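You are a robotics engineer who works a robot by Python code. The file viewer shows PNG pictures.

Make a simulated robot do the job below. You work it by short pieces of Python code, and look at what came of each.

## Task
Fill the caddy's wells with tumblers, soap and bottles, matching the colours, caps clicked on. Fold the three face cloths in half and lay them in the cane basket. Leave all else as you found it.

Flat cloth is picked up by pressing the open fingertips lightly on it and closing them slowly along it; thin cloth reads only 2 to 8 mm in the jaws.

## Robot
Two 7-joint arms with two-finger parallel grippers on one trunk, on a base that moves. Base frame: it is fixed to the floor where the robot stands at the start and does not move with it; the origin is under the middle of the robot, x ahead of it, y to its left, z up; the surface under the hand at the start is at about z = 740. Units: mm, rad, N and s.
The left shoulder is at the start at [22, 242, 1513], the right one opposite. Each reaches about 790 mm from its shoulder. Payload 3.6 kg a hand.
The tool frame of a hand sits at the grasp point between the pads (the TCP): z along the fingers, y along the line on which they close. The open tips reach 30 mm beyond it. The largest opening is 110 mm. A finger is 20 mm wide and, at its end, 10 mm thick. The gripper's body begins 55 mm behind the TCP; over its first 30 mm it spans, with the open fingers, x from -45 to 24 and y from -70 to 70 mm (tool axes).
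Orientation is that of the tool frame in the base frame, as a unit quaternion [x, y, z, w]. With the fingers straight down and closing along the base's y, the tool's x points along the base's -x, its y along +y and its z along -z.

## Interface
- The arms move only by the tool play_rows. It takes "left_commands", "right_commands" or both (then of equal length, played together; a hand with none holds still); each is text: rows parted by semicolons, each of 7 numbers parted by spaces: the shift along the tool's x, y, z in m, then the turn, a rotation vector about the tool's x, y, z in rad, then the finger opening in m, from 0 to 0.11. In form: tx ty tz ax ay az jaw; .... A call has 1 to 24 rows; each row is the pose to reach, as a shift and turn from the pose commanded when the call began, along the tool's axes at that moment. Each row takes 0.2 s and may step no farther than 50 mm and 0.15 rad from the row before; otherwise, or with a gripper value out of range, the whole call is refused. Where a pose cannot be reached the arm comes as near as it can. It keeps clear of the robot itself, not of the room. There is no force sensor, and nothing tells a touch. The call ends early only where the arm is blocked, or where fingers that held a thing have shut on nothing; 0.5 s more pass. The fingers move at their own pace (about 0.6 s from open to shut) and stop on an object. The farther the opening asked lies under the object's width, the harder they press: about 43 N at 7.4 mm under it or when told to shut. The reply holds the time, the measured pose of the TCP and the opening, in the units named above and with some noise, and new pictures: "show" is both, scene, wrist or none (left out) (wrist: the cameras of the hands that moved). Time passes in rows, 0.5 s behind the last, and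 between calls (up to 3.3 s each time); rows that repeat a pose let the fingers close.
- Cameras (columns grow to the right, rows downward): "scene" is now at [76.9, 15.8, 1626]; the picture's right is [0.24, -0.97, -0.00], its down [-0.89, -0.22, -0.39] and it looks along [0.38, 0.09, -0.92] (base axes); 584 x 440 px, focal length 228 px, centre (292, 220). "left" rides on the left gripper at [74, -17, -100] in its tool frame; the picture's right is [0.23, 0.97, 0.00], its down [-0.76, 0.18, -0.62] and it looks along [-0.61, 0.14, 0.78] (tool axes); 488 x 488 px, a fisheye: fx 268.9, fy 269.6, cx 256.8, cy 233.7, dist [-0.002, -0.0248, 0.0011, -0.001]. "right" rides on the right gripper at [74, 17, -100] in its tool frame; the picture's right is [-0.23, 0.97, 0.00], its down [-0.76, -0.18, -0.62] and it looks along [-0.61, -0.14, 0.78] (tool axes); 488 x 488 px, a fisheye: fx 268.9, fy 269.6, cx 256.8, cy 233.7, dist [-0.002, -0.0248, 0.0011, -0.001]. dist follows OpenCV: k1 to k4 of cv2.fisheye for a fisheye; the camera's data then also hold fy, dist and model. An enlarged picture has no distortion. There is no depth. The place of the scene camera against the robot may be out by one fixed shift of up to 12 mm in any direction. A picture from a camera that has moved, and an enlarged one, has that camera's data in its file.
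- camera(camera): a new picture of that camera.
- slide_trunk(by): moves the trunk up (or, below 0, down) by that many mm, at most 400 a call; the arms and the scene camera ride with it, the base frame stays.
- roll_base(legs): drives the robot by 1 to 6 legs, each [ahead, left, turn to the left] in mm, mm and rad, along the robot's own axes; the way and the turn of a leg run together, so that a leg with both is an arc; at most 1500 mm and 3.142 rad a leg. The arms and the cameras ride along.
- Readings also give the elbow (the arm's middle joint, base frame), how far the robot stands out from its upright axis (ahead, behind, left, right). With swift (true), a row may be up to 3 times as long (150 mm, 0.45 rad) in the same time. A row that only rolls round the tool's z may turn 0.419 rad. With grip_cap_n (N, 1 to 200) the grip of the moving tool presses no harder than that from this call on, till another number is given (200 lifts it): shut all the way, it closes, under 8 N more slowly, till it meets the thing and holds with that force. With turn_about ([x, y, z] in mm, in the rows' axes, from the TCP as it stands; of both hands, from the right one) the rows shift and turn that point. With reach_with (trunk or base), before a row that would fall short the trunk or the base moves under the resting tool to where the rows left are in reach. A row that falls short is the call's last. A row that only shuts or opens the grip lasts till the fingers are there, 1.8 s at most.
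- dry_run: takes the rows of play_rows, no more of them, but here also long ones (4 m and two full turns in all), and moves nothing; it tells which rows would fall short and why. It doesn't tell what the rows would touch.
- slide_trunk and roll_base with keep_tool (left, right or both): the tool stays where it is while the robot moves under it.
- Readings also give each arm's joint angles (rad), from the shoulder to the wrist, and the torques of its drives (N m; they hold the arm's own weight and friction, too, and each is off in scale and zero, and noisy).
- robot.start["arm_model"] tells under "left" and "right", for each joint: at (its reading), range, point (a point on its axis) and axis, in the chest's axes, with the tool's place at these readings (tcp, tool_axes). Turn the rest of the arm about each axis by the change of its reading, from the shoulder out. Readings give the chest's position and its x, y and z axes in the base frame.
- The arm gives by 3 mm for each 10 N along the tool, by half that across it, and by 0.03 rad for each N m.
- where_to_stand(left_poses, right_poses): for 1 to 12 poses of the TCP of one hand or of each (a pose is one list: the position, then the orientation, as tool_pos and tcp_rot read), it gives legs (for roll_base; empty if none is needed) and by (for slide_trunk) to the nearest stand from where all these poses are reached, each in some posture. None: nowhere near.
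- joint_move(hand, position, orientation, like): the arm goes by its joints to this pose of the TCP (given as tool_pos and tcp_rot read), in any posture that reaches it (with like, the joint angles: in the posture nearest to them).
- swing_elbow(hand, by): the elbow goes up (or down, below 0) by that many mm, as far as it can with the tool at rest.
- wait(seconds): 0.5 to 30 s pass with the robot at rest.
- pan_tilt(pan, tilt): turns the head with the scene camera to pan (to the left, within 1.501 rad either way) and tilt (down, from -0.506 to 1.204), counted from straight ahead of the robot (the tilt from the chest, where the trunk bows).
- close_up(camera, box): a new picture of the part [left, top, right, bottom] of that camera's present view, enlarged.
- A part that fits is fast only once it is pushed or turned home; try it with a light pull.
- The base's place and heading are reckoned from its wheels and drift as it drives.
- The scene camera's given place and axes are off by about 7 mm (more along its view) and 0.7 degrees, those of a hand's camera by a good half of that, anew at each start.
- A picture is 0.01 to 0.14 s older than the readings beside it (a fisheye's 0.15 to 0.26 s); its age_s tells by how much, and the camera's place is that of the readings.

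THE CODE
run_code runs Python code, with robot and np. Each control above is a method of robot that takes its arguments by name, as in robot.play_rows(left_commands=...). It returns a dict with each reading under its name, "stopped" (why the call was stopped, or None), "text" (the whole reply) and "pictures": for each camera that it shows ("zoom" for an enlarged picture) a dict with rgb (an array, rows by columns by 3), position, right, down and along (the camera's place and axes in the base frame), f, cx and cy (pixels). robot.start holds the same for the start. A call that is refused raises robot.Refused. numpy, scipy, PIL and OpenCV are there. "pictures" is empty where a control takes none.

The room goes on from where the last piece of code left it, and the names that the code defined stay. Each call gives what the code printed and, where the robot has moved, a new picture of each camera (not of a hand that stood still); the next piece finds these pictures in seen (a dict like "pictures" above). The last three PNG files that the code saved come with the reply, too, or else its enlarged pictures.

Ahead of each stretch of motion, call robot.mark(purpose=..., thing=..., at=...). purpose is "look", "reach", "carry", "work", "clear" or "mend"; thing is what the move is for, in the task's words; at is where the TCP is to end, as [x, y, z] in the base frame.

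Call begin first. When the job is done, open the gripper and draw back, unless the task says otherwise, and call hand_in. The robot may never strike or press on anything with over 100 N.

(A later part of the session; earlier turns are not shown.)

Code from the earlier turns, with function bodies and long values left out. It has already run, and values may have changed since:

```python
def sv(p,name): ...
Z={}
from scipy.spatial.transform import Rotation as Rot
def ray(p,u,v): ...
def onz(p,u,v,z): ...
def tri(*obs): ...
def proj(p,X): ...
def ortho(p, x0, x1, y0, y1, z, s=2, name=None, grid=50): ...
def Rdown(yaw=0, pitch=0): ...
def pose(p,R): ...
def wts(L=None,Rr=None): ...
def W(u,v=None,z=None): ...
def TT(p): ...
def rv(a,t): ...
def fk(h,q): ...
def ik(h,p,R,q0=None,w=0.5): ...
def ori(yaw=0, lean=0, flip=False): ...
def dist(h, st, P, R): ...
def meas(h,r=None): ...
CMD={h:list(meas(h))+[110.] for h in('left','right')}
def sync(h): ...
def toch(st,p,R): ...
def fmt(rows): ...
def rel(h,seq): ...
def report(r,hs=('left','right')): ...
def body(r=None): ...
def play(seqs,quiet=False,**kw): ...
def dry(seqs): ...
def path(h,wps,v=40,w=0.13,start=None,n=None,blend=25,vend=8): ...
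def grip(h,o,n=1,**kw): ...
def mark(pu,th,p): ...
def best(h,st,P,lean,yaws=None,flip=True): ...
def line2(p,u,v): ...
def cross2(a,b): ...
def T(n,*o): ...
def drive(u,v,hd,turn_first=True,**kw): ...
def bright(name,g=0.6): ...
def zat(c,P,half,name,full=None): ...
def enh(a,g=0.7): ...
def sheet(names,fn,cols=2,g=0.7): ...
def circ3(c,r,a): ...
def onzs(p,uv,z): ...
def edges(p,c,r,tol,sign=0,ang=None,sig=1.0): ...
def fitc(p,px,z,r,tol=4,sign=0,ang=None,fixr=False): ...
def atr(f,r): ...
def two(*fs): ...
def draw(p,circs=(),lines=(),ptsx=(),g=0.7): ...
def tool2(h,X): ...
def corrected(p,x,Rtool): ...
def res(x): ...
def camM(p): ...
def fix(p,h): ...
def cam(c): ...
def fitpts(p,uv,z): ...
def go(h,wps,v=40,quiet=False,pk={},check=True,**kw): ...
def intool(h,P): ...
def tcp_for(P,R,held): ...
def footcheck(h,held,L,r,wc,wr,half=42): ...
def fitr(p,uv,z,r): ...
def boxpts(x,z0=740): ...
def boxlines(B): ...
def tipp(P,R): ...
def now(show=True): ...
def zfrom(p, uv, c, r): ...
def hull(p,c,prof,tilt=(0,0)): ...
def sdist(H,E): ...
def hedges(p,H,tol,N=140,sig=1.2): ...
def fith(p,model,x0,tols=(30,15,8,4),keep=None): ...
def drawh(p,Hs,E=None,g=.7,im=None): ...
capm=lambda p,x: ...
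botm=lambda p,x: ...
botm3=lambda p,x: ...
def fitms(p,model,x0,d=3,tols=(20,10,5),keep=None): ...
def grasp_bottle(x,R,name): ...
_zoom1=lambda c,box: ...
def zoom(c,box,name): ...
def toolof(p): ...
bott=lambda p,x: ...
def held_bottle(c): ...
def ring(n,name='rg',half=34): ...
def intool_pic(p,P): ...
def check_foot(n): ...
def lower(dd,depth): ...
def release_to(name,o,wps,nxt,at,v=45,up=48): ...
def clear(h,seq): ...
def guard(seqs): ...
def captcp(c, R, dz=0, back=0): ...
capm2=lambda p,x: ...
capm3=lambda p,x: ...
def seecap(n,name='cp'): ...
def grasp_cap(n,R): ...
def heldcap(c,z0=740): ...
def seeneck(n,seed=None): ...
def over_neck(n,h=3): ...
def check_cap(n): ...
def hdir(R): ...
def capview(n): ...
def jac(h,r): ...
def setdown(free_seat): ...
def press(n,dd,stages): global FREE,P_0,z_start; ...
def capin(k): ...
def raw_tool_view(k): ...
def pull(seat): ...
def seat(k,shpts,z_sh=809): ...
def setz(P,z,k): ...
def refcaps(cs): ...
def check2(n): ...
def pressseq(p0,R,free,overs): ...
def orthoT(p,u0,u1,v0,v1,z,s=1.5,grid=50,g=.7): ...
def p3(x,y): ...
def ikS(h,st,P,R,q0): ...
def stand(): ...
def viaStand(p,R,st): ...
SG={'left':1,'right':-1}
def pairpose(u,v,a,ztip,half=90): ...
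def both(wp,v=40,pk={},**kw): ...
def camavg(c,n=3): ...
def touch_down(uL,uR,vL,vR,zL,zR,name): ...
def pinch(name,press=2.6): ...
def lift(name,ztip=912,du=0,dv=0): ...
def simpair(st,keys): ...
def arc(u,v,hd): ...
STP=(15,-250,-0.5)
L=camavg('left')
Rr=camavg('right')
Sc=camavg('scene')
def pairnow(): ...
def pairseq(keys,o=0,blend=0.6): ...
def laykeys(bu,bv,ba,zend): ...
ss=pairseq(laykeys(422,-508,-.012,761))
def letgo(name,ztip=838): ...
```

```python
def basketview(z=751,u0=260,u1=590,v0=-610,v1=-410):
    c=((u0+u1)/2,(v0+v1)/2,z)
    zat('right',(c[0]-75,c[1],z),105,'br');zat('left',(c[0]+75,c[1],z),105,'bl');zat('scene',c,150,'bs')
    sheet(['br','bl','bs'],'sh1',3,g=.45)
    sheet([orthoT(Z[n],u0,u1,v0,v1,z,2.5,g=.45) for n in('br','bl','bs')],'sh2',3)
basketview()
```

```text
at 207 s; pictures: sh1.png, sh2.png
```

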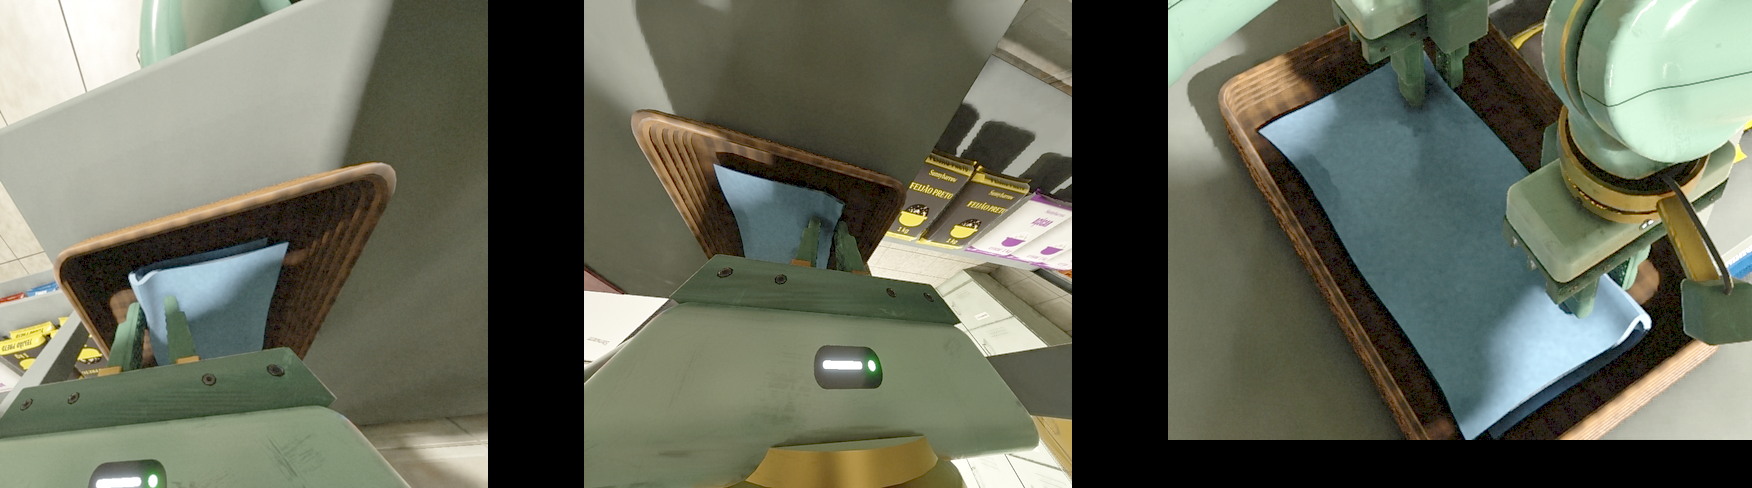

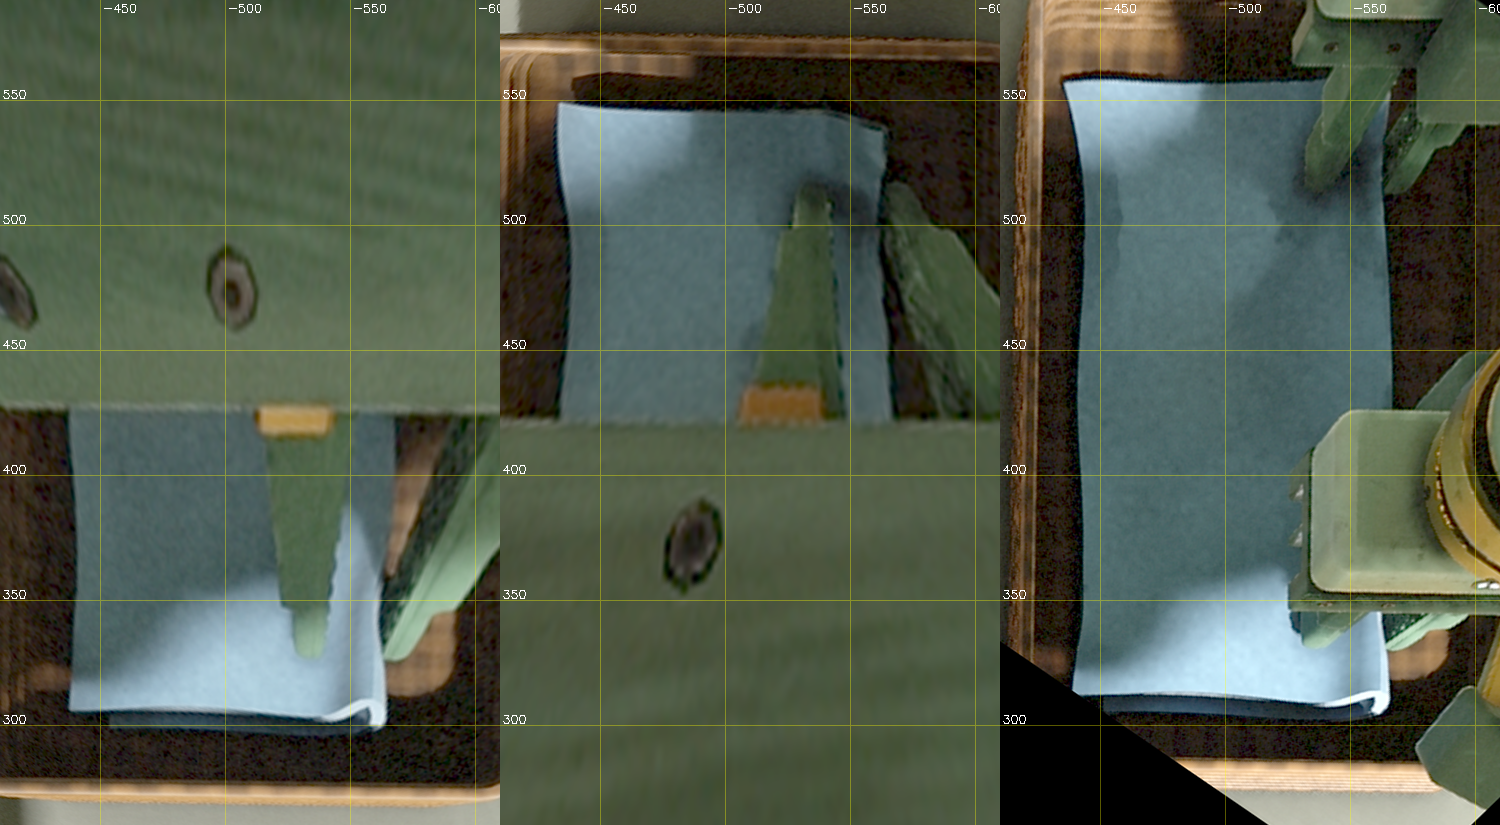

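```python
def rise(name,ztip=838):
    (u,v,a,z),half=pairnow();mark('clear',name,W(u,v+25,ztip+30))
    ss=pairseq([(u,v-5,a,z+10,8),(u,v-5,a,z+28,14),(u,v+25,a,ztip,28)],o=24);guard(ss);play(ss)
rise('blue face cloth')
```

```text
clearance [ 57. 179.  12.]
clearance [284. 411.  20.]
left uvz [ 512.5 -525.7  867.3] err [ 0.6  0.4 -0.7] rot [0.002, -0.002, 0.001] open 23.4 q [1.361, -0.002, -1.098, 1.126, 1.773, -2.225, -0.895] elb [ 458. -244. 1015.]
right uvz [ 331.6 -524.2  868.1] err [-0.4 -0.3  0.1] rot [-0.0, -0.002, 0.001] open 23.1 q [1.765, 0.52, -1.798, 2.075, 1.941, -1.641, 1.569] elb [ 169. -756. 1119.]
t 208.8 stopped None
at 209 s; pictures: scene, right, left
```

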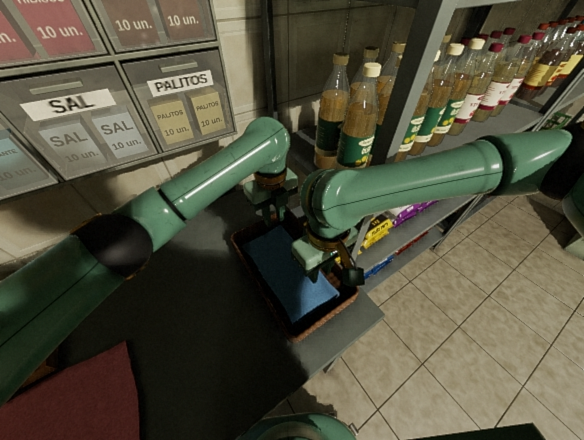

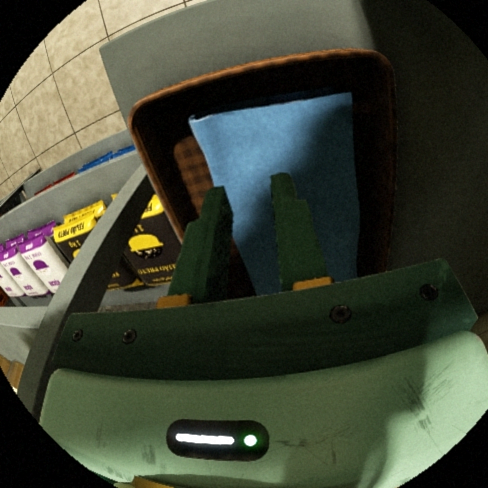

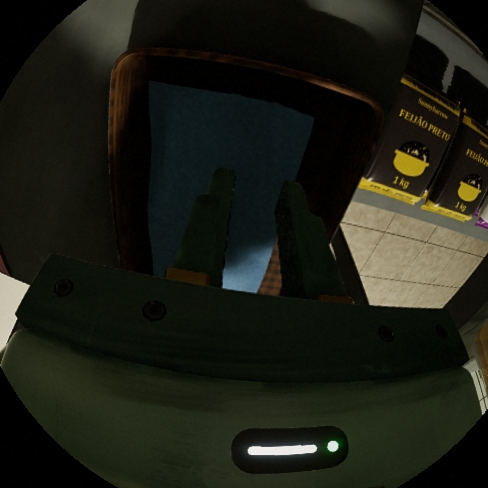

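```python
basketview()
```

```text
at 209 s; pictures: sh1.png, sh2.png
```

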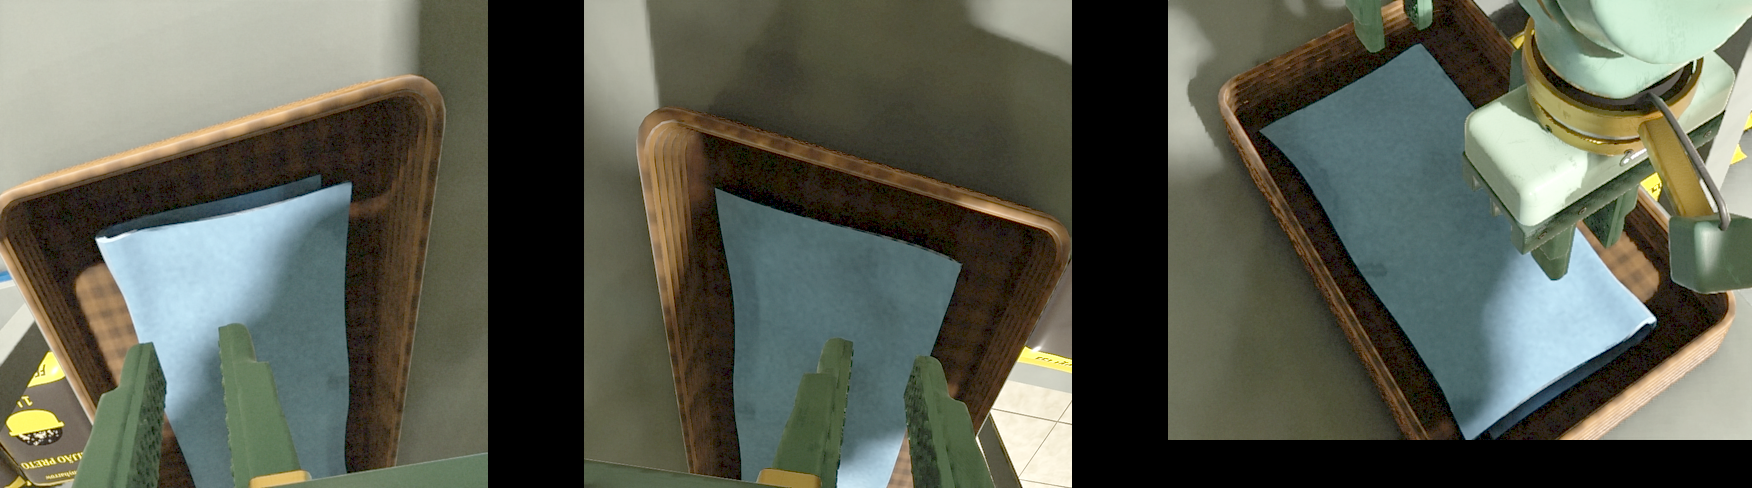

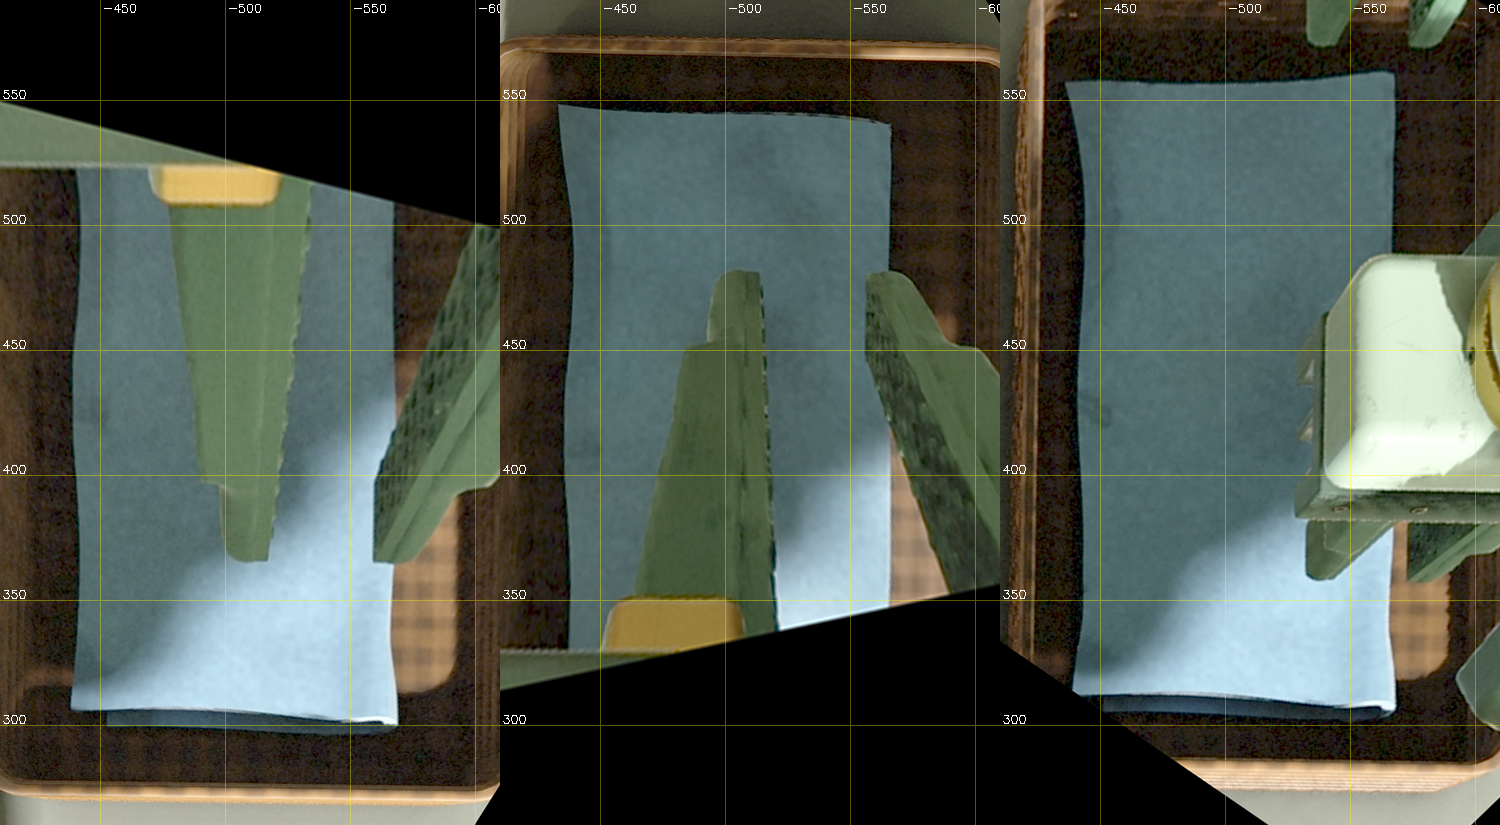

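```python
def to_pick(u,v,st,name):
    s0=stand();dh=s0[2]-st[2];c,s=np.cos(dh),np.sin(dh);d=np.array([u-st[0],v-st[1]])
    k=(s0[0]+c*d[0]-s*d[1],s0[1]+s*d[0]+c*d[1],dh,846,36,50)
    mark('reach',name,W(u,v,775))
    ss=pairseq([k]);guard(ss);play(ss)
    return arc(*st)
r=to_pick(346,0,(-22,-50,0.0),'pink face cloth')
```

```text
left uvz [ 408.1 -298.9  876.4] err [-0.6  0.4  0.4] rot [0.001, -0.002, 0.0] open 48.8 q [1.384, 0.731, -1.389, 2.311, 2.018, -2.105, 0.691] elb [ 511.  -31. 1037.]
right uvz [ 323.4 -457.7  875.9] err [ 0.3 -0.1 -0.1] rot [0.005, 0.004, 0.003] open 50.2 q [1.679, 0.358, -1.691, 2.101, 1.977, -1.787, 0.731] elb [ 206. -721. 1096.]
t 211.3 stopped None
leg [-88.42 183.29] 0.494 direct [-129.23  154.53]
left uvz [340.6 101.4 875.9] err [0. 0. 0.] rot [0.0, 0.0, 0.0] open 48.8 q [1.384, 0.731, -1.389, 2.307, 2.018, -2.105, 0.688] elb [ 296.  386. 1037.]
right uvz [345.  -79.  876.2] err [0. 0. 0.] rot [0.0, 0.0, 0.0] open 50.2 q [1.681, 0.358, -1.691, 2.103, 1.977, -1.785, 0.735] elb [ 376. -365. 1096.]
t 213.6 stopped None
stand [-21.33 -51.19   0.02]
at 214 s; pictures: scene, right, left
```

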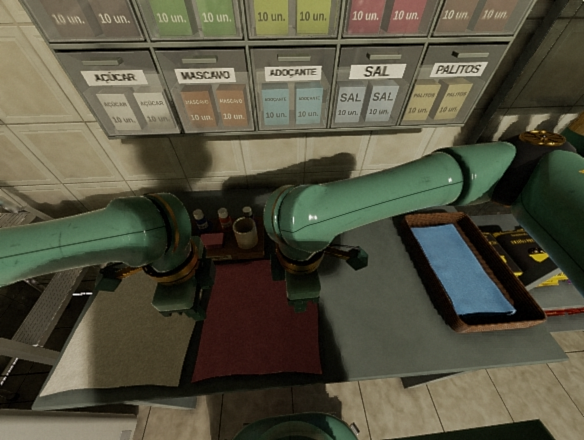

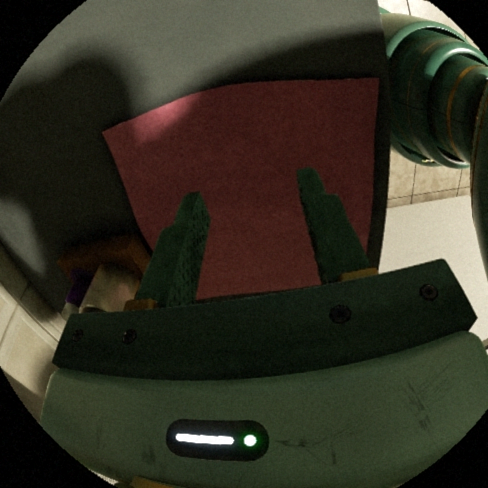

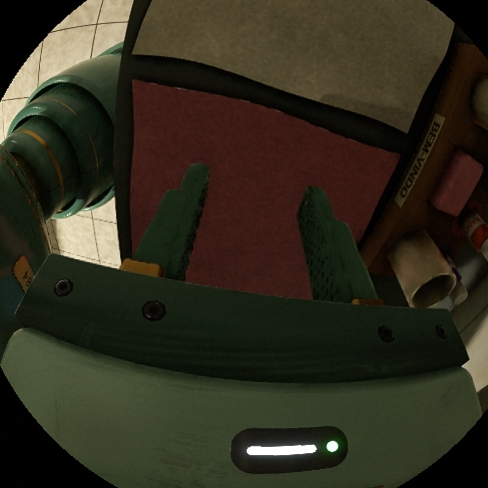

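```python
def clothview(vc,z=743):
    global L,Rr,Sc
    L=camavg('left');Rr=camavg('right');Sc=camavg('scene')
    sheet([orthoT(x,190,520,vc-165,vc+165,z,2,g=.5) for x in(L,Rr,Sc)],'sh1',3)
clothview(0)
```

```text
at 214 s; pictures: sh1.png
```

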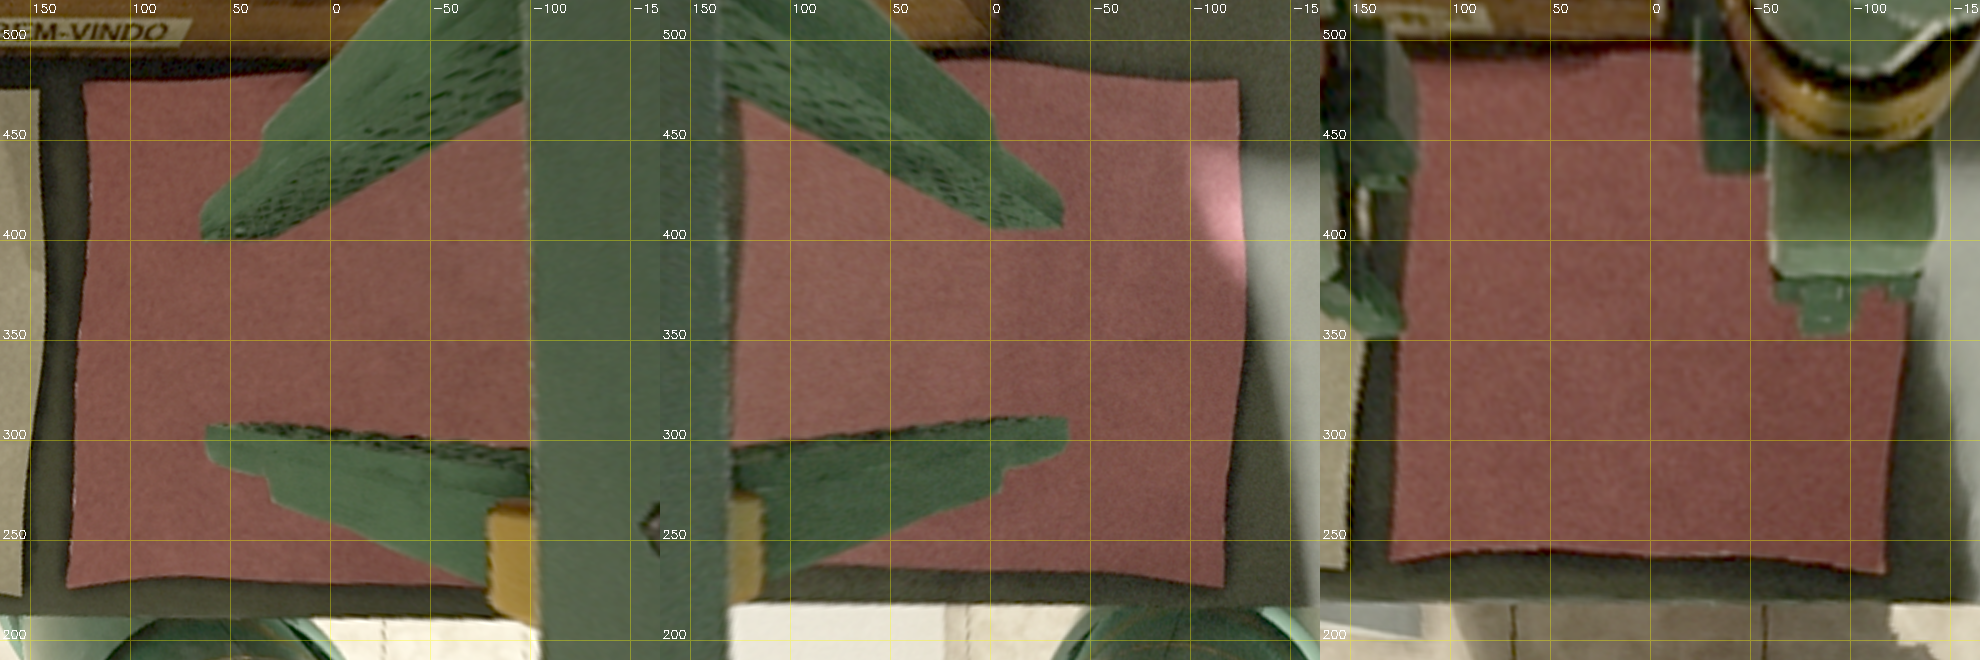

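```python
def pinch(name,press=2.7):
    ss={}
    for h in SG:
        p,R,_=CMD[h];e=(meas(h)[0]-p)[2];d=e-press-.3;p=p+[0,0,d if abs(d)>.7 else 0]
        ss[h]=[(p,R,o) for o in(45,40,35,30,25,20,15,10,0)]
    mark('work',name,(ss['left'][0][0]+ss['right'][0][0])/2)
    return play(ss,grip_cap_n=200)
touch_down(345.2,344.2,89.3,-90.7,742.3,741.4,'pink face cloth')
e=[(meas(h)[0]-CMD[h][0])[2] for h in SG];print(e)
assert min(e)>1.5
pinch('pink face cloth');
```

```text
left uvz [345.7  89.8 775.4] err [0.5 0.5 3.1] rot [0.001, -0.002, 0.002] open 48.8 q [1.096, 0.668, -1.401, 2.136, 1.641, -1.986, 0.468] elb [270. 369. 967.]
right uvz [344.7 -90.3 774.2] err [0.5 0.4 2.8] rot [-0.001, -0.006, -0.001] open 50.2 q [1.443, 0.379, -1.789, 2.0, 1.651, -1.686, 0.658] elb [ 357. -373. 1024.]
t 215.5 stopped None
left [8.74, 1.91, 2.7, 2.33, 0.38, -0.03, 0.01]
right [10.26, -2.2, 4.67, 2.11, 0.6, 0.39, 0.09]
[np.float64(3.1000000000000227), np.float64(2.800000000000068)]
left uvz [344.4  89.1 775.5] err [-0.8 -0.2  3.2] rot [-0.0, -0.003, -0.005] open 4.3 q [1.096, 0.667, -1.403, 2.138, 1.641, -1.986, 0.464] elb [270. 368. 966.]
right uvz [343.3 -89.5 775. ] err [-0.9  1.2  3.6] rot [-0.002, -0.007, -0.001] open 7.3 q [1.445, 0.379, -1.791, 2.005, 1.649, -1.686, 0.663] elb [ 358. -372. 1025.]
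t 219.7 stopped None
at 220 s; pictures: scene, right, left
```

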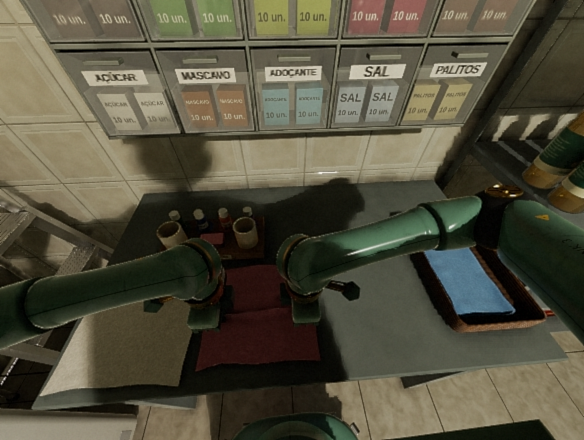

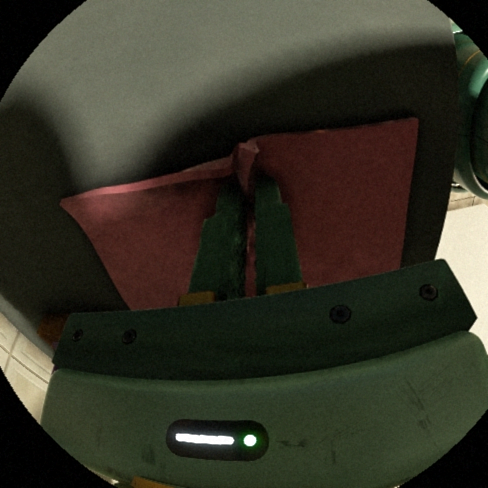

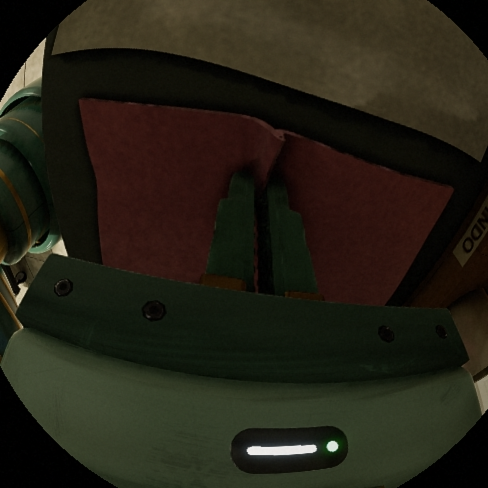

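```python
clothview(0)
zat('left',tool2('left',(0,0,20)),45,'pl');zat('right',tool2('right',(0,0,20)),45,'pr');sheet(['pl','pr'],'sh2',g=.5)
```

```text
at 221 s; pictures: sh1.png, sh2.png
```

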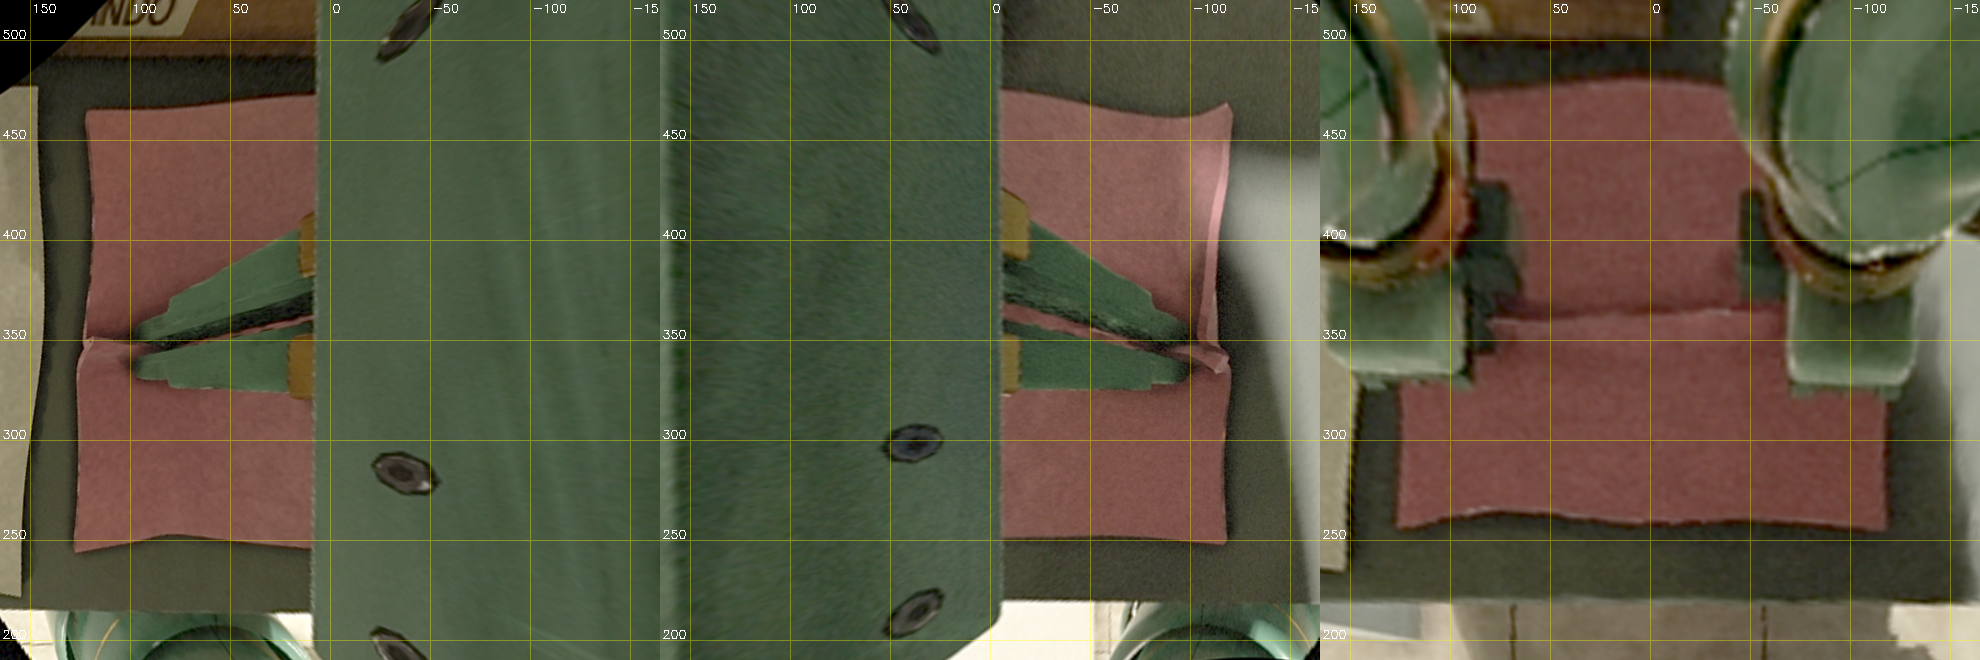

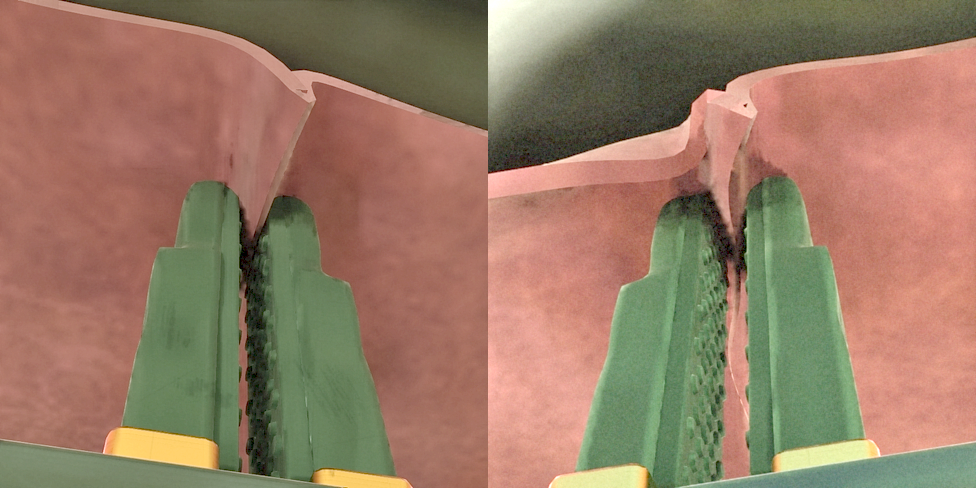

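```python
lift('pink face cloth',ztip=922,dv=0)
```

```text
left uvz [345.4  88.9 952.4] err [ 0.2 -0.4  0.4] rot [0.004, -0.002, 0.002] open 4.3 q [1.635, 0.679, -1.372, 2.297, 2.306, -2.147, 0.757] elb [ 320.  373. 1098.]
right uvz [344.2 -90.4 952.2] err [-0.   0.3  0.2] rot [-0.0, -0.003, -0.002] open 4.3 q [1.883, 0.4, -1.627, 2.159, 2.215, -1.819, 0.78] elb [ 372. -378. 1160.]
t 223.7 stopped None
at 224 s; pictures: scene, right, left
```

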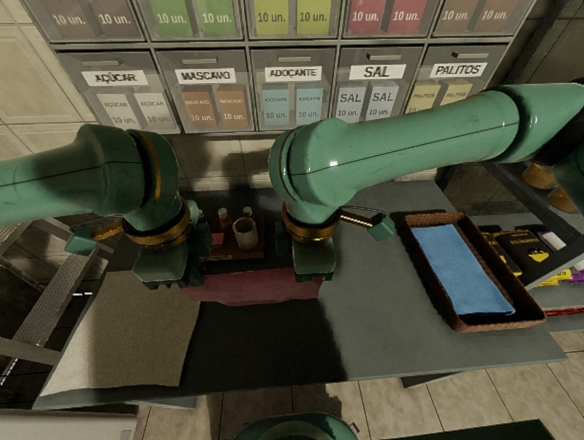

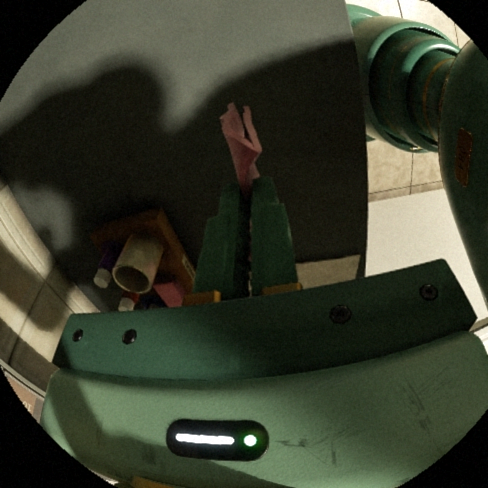

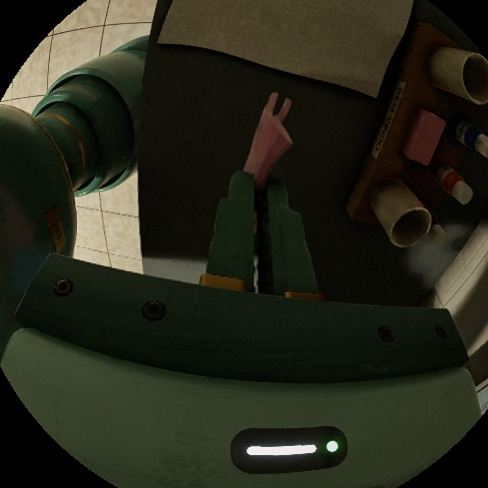

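```python
def hangview():
    (u,v,a,z),half=pairnow();zat('scene',(u,v,z-55),130,'hs');zoom('left',[200,70,330,200],'hl');zoom('right',[180,80,310,210],'hr');sheet(['hs','hl','hr'],'sh1',3,g=.5)
hangview()
```

```text
at 226 s; pictures: sh1.png
```

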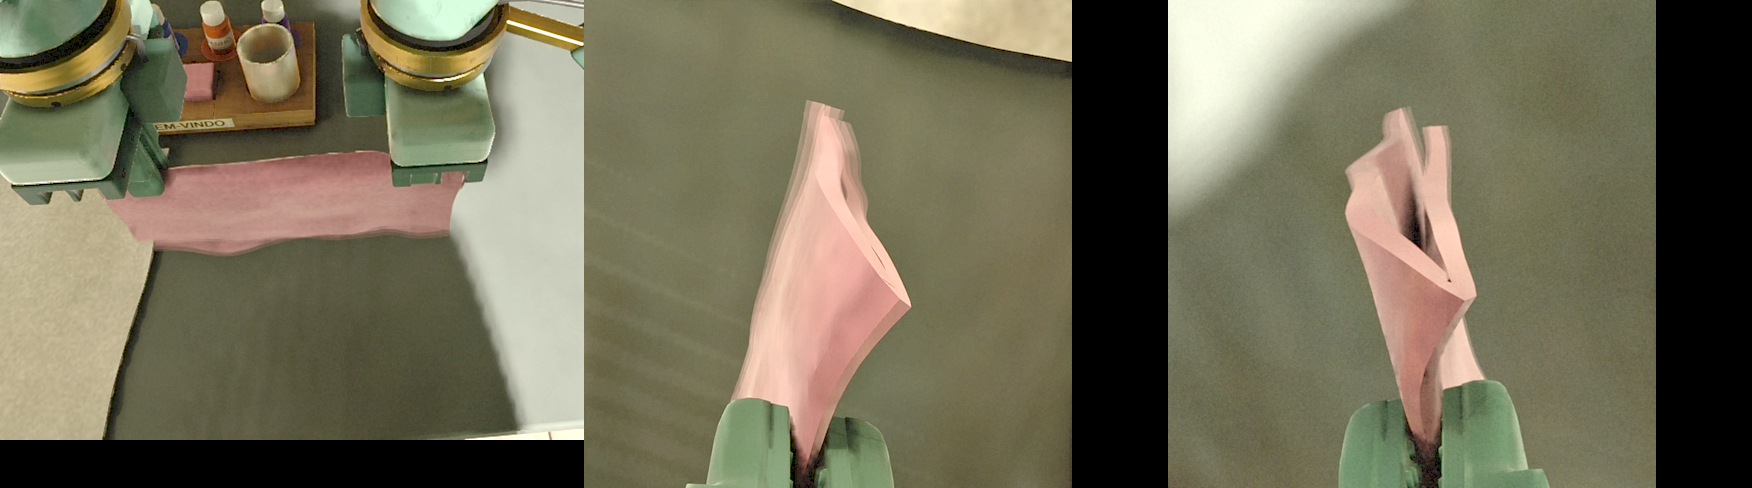

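```python
mark('carry','pink face cloth',W(426,-548,797))
r=arc(*STP)
```

```text
leg [  83.93 -186.32] -0.515 direct [  33.34 -199.33]
left uvz [ 398.8 -315.4  952.1] err [0. 0. 0.] rot [0.0, 0.0, 0.0] open 4.3 q [1.632, 0.681, -1.368, 2.297, 2.306, -2.145, 0.752] elb [ 521.  -57. 1098.]
right uvz [ 307.2 -469.3  951.7] err [0. 0. 0.] rot [0.0, 0.0, 0.0] open 4.3 q [1.881, 0.4, -1.627, 2.159, 2.213, -1.819, 0.777] elb [ 186. -731. 1159.]
t 228.5 stopped None
stand [  11.26 -246.74   -0.51]
at 229 s; pictures: scene, right, left
```

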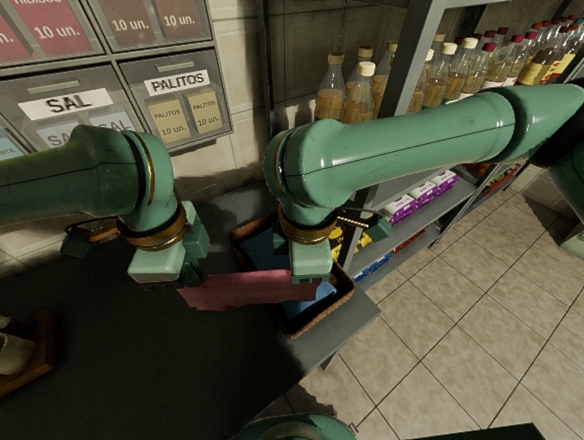

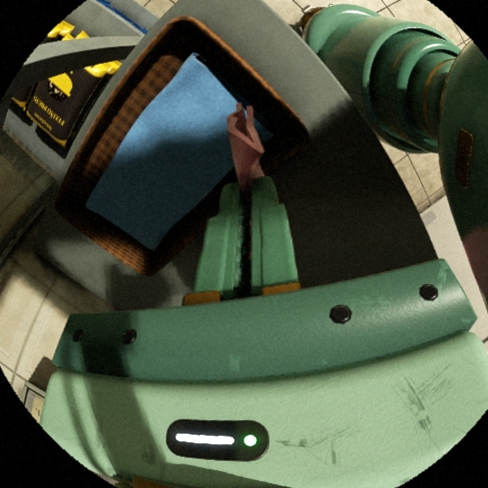

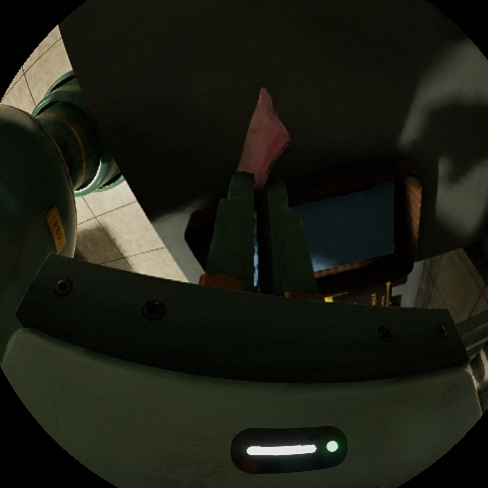

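```python
L=camavg('left');Rr=camavg('right');Sc=camavg('scene')
sheet([orthoT(x,240,620,-650,-350,785,2,g=.5) for x in(Rr,L,Sc)],'sh2',3)
NAVG=1;hangview();NAVG=3
```

```text
at 230 s; pictures: sh2.png, sh1.png
```

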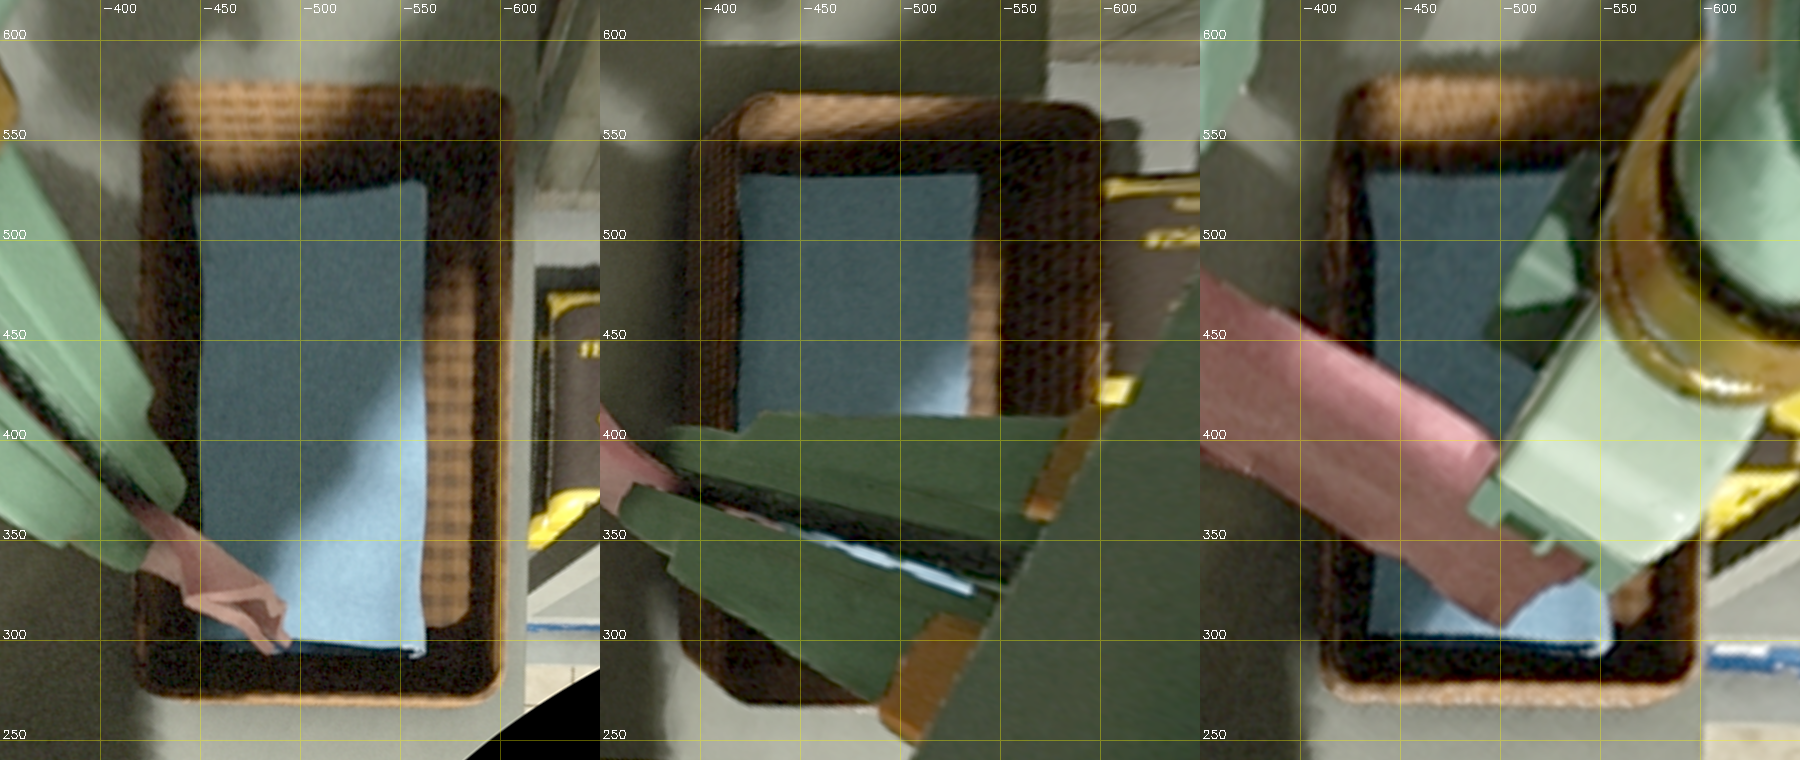

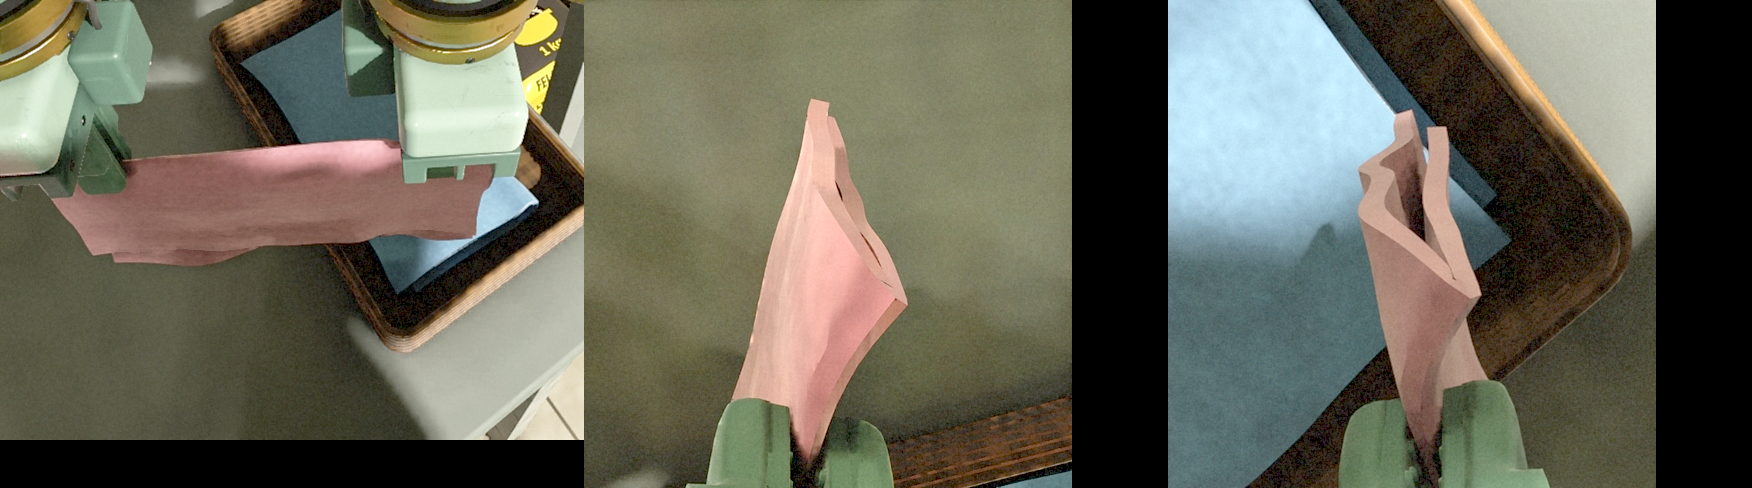

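```python
ss=pairseq(laykeys(422,-508,-.014,767));print(len(ss['left']));guard(ss)
mark('carry','pink face cloth',W(422,-550,797))
play(ss);
```

```text
23
clearance [ 52. 179.  16.]
clearance [280. 407.  23.]
left uvz [ 511.8 -550.8  798. ] err [0.2 0.4 1. ] rot [0.002, 0.004, -0.001] open 4.3 q [1.274, -0.152, -1.016, 0.794, 1.44, -1.977, -1.21] elb [ 414. -279.  997.]
right uvz [ 332.8 -547.7  797.2] err [0.3 1.1 0.2] rot [0.0, 0.0, 0.001] open 4.3 q [1.716, 0.494, -1.977, 1.936, 1.758, -1.403, 1.393] elb [ 161. -751. 1101.]
t 234.7 stopped None
at 235 s; pictures: scene, right, left
```

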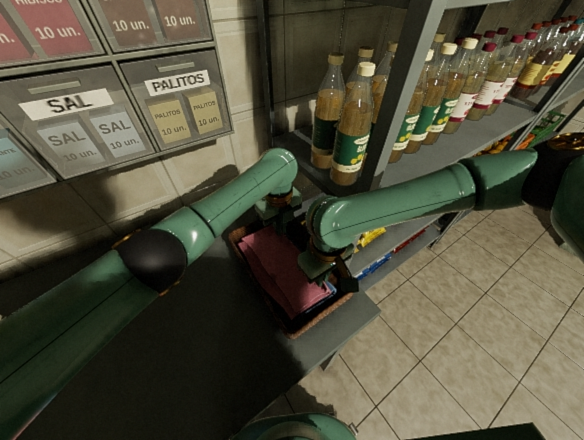

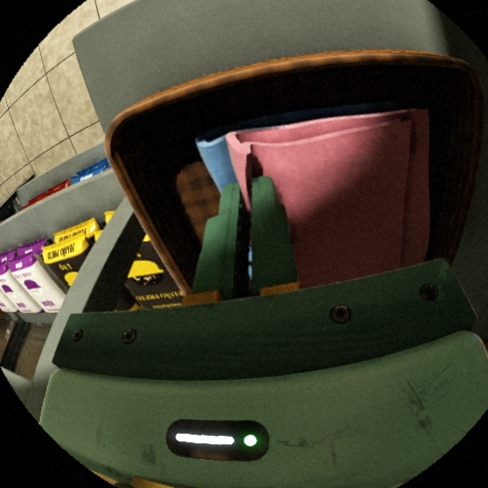

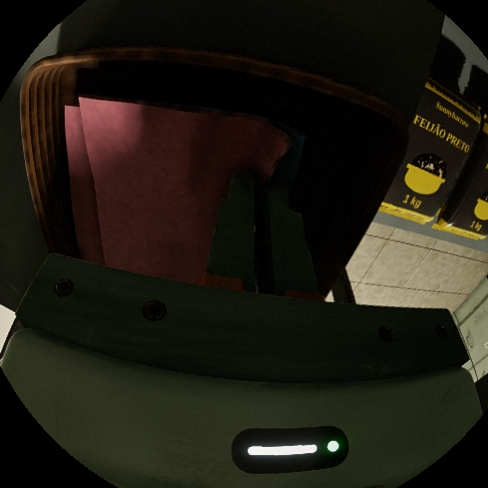

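```python
def layview(z):
    zoom('right',[200,80,460,300],'br');zoom('left',[40,70,310,290],'bl');zoom('scene',[220,200,370,350],'bs')
    sheet(['br','bl','bs'],'sh1',3,g=.45)
    sheet([orthoT(Z[n],260,590,-610,-410,z,2.5,g=.45) for n in('br','bl','bs')],'sh2',3)
layview(757)
```

```text
at 235 s; pictures: sh1.png, sh2.png
```

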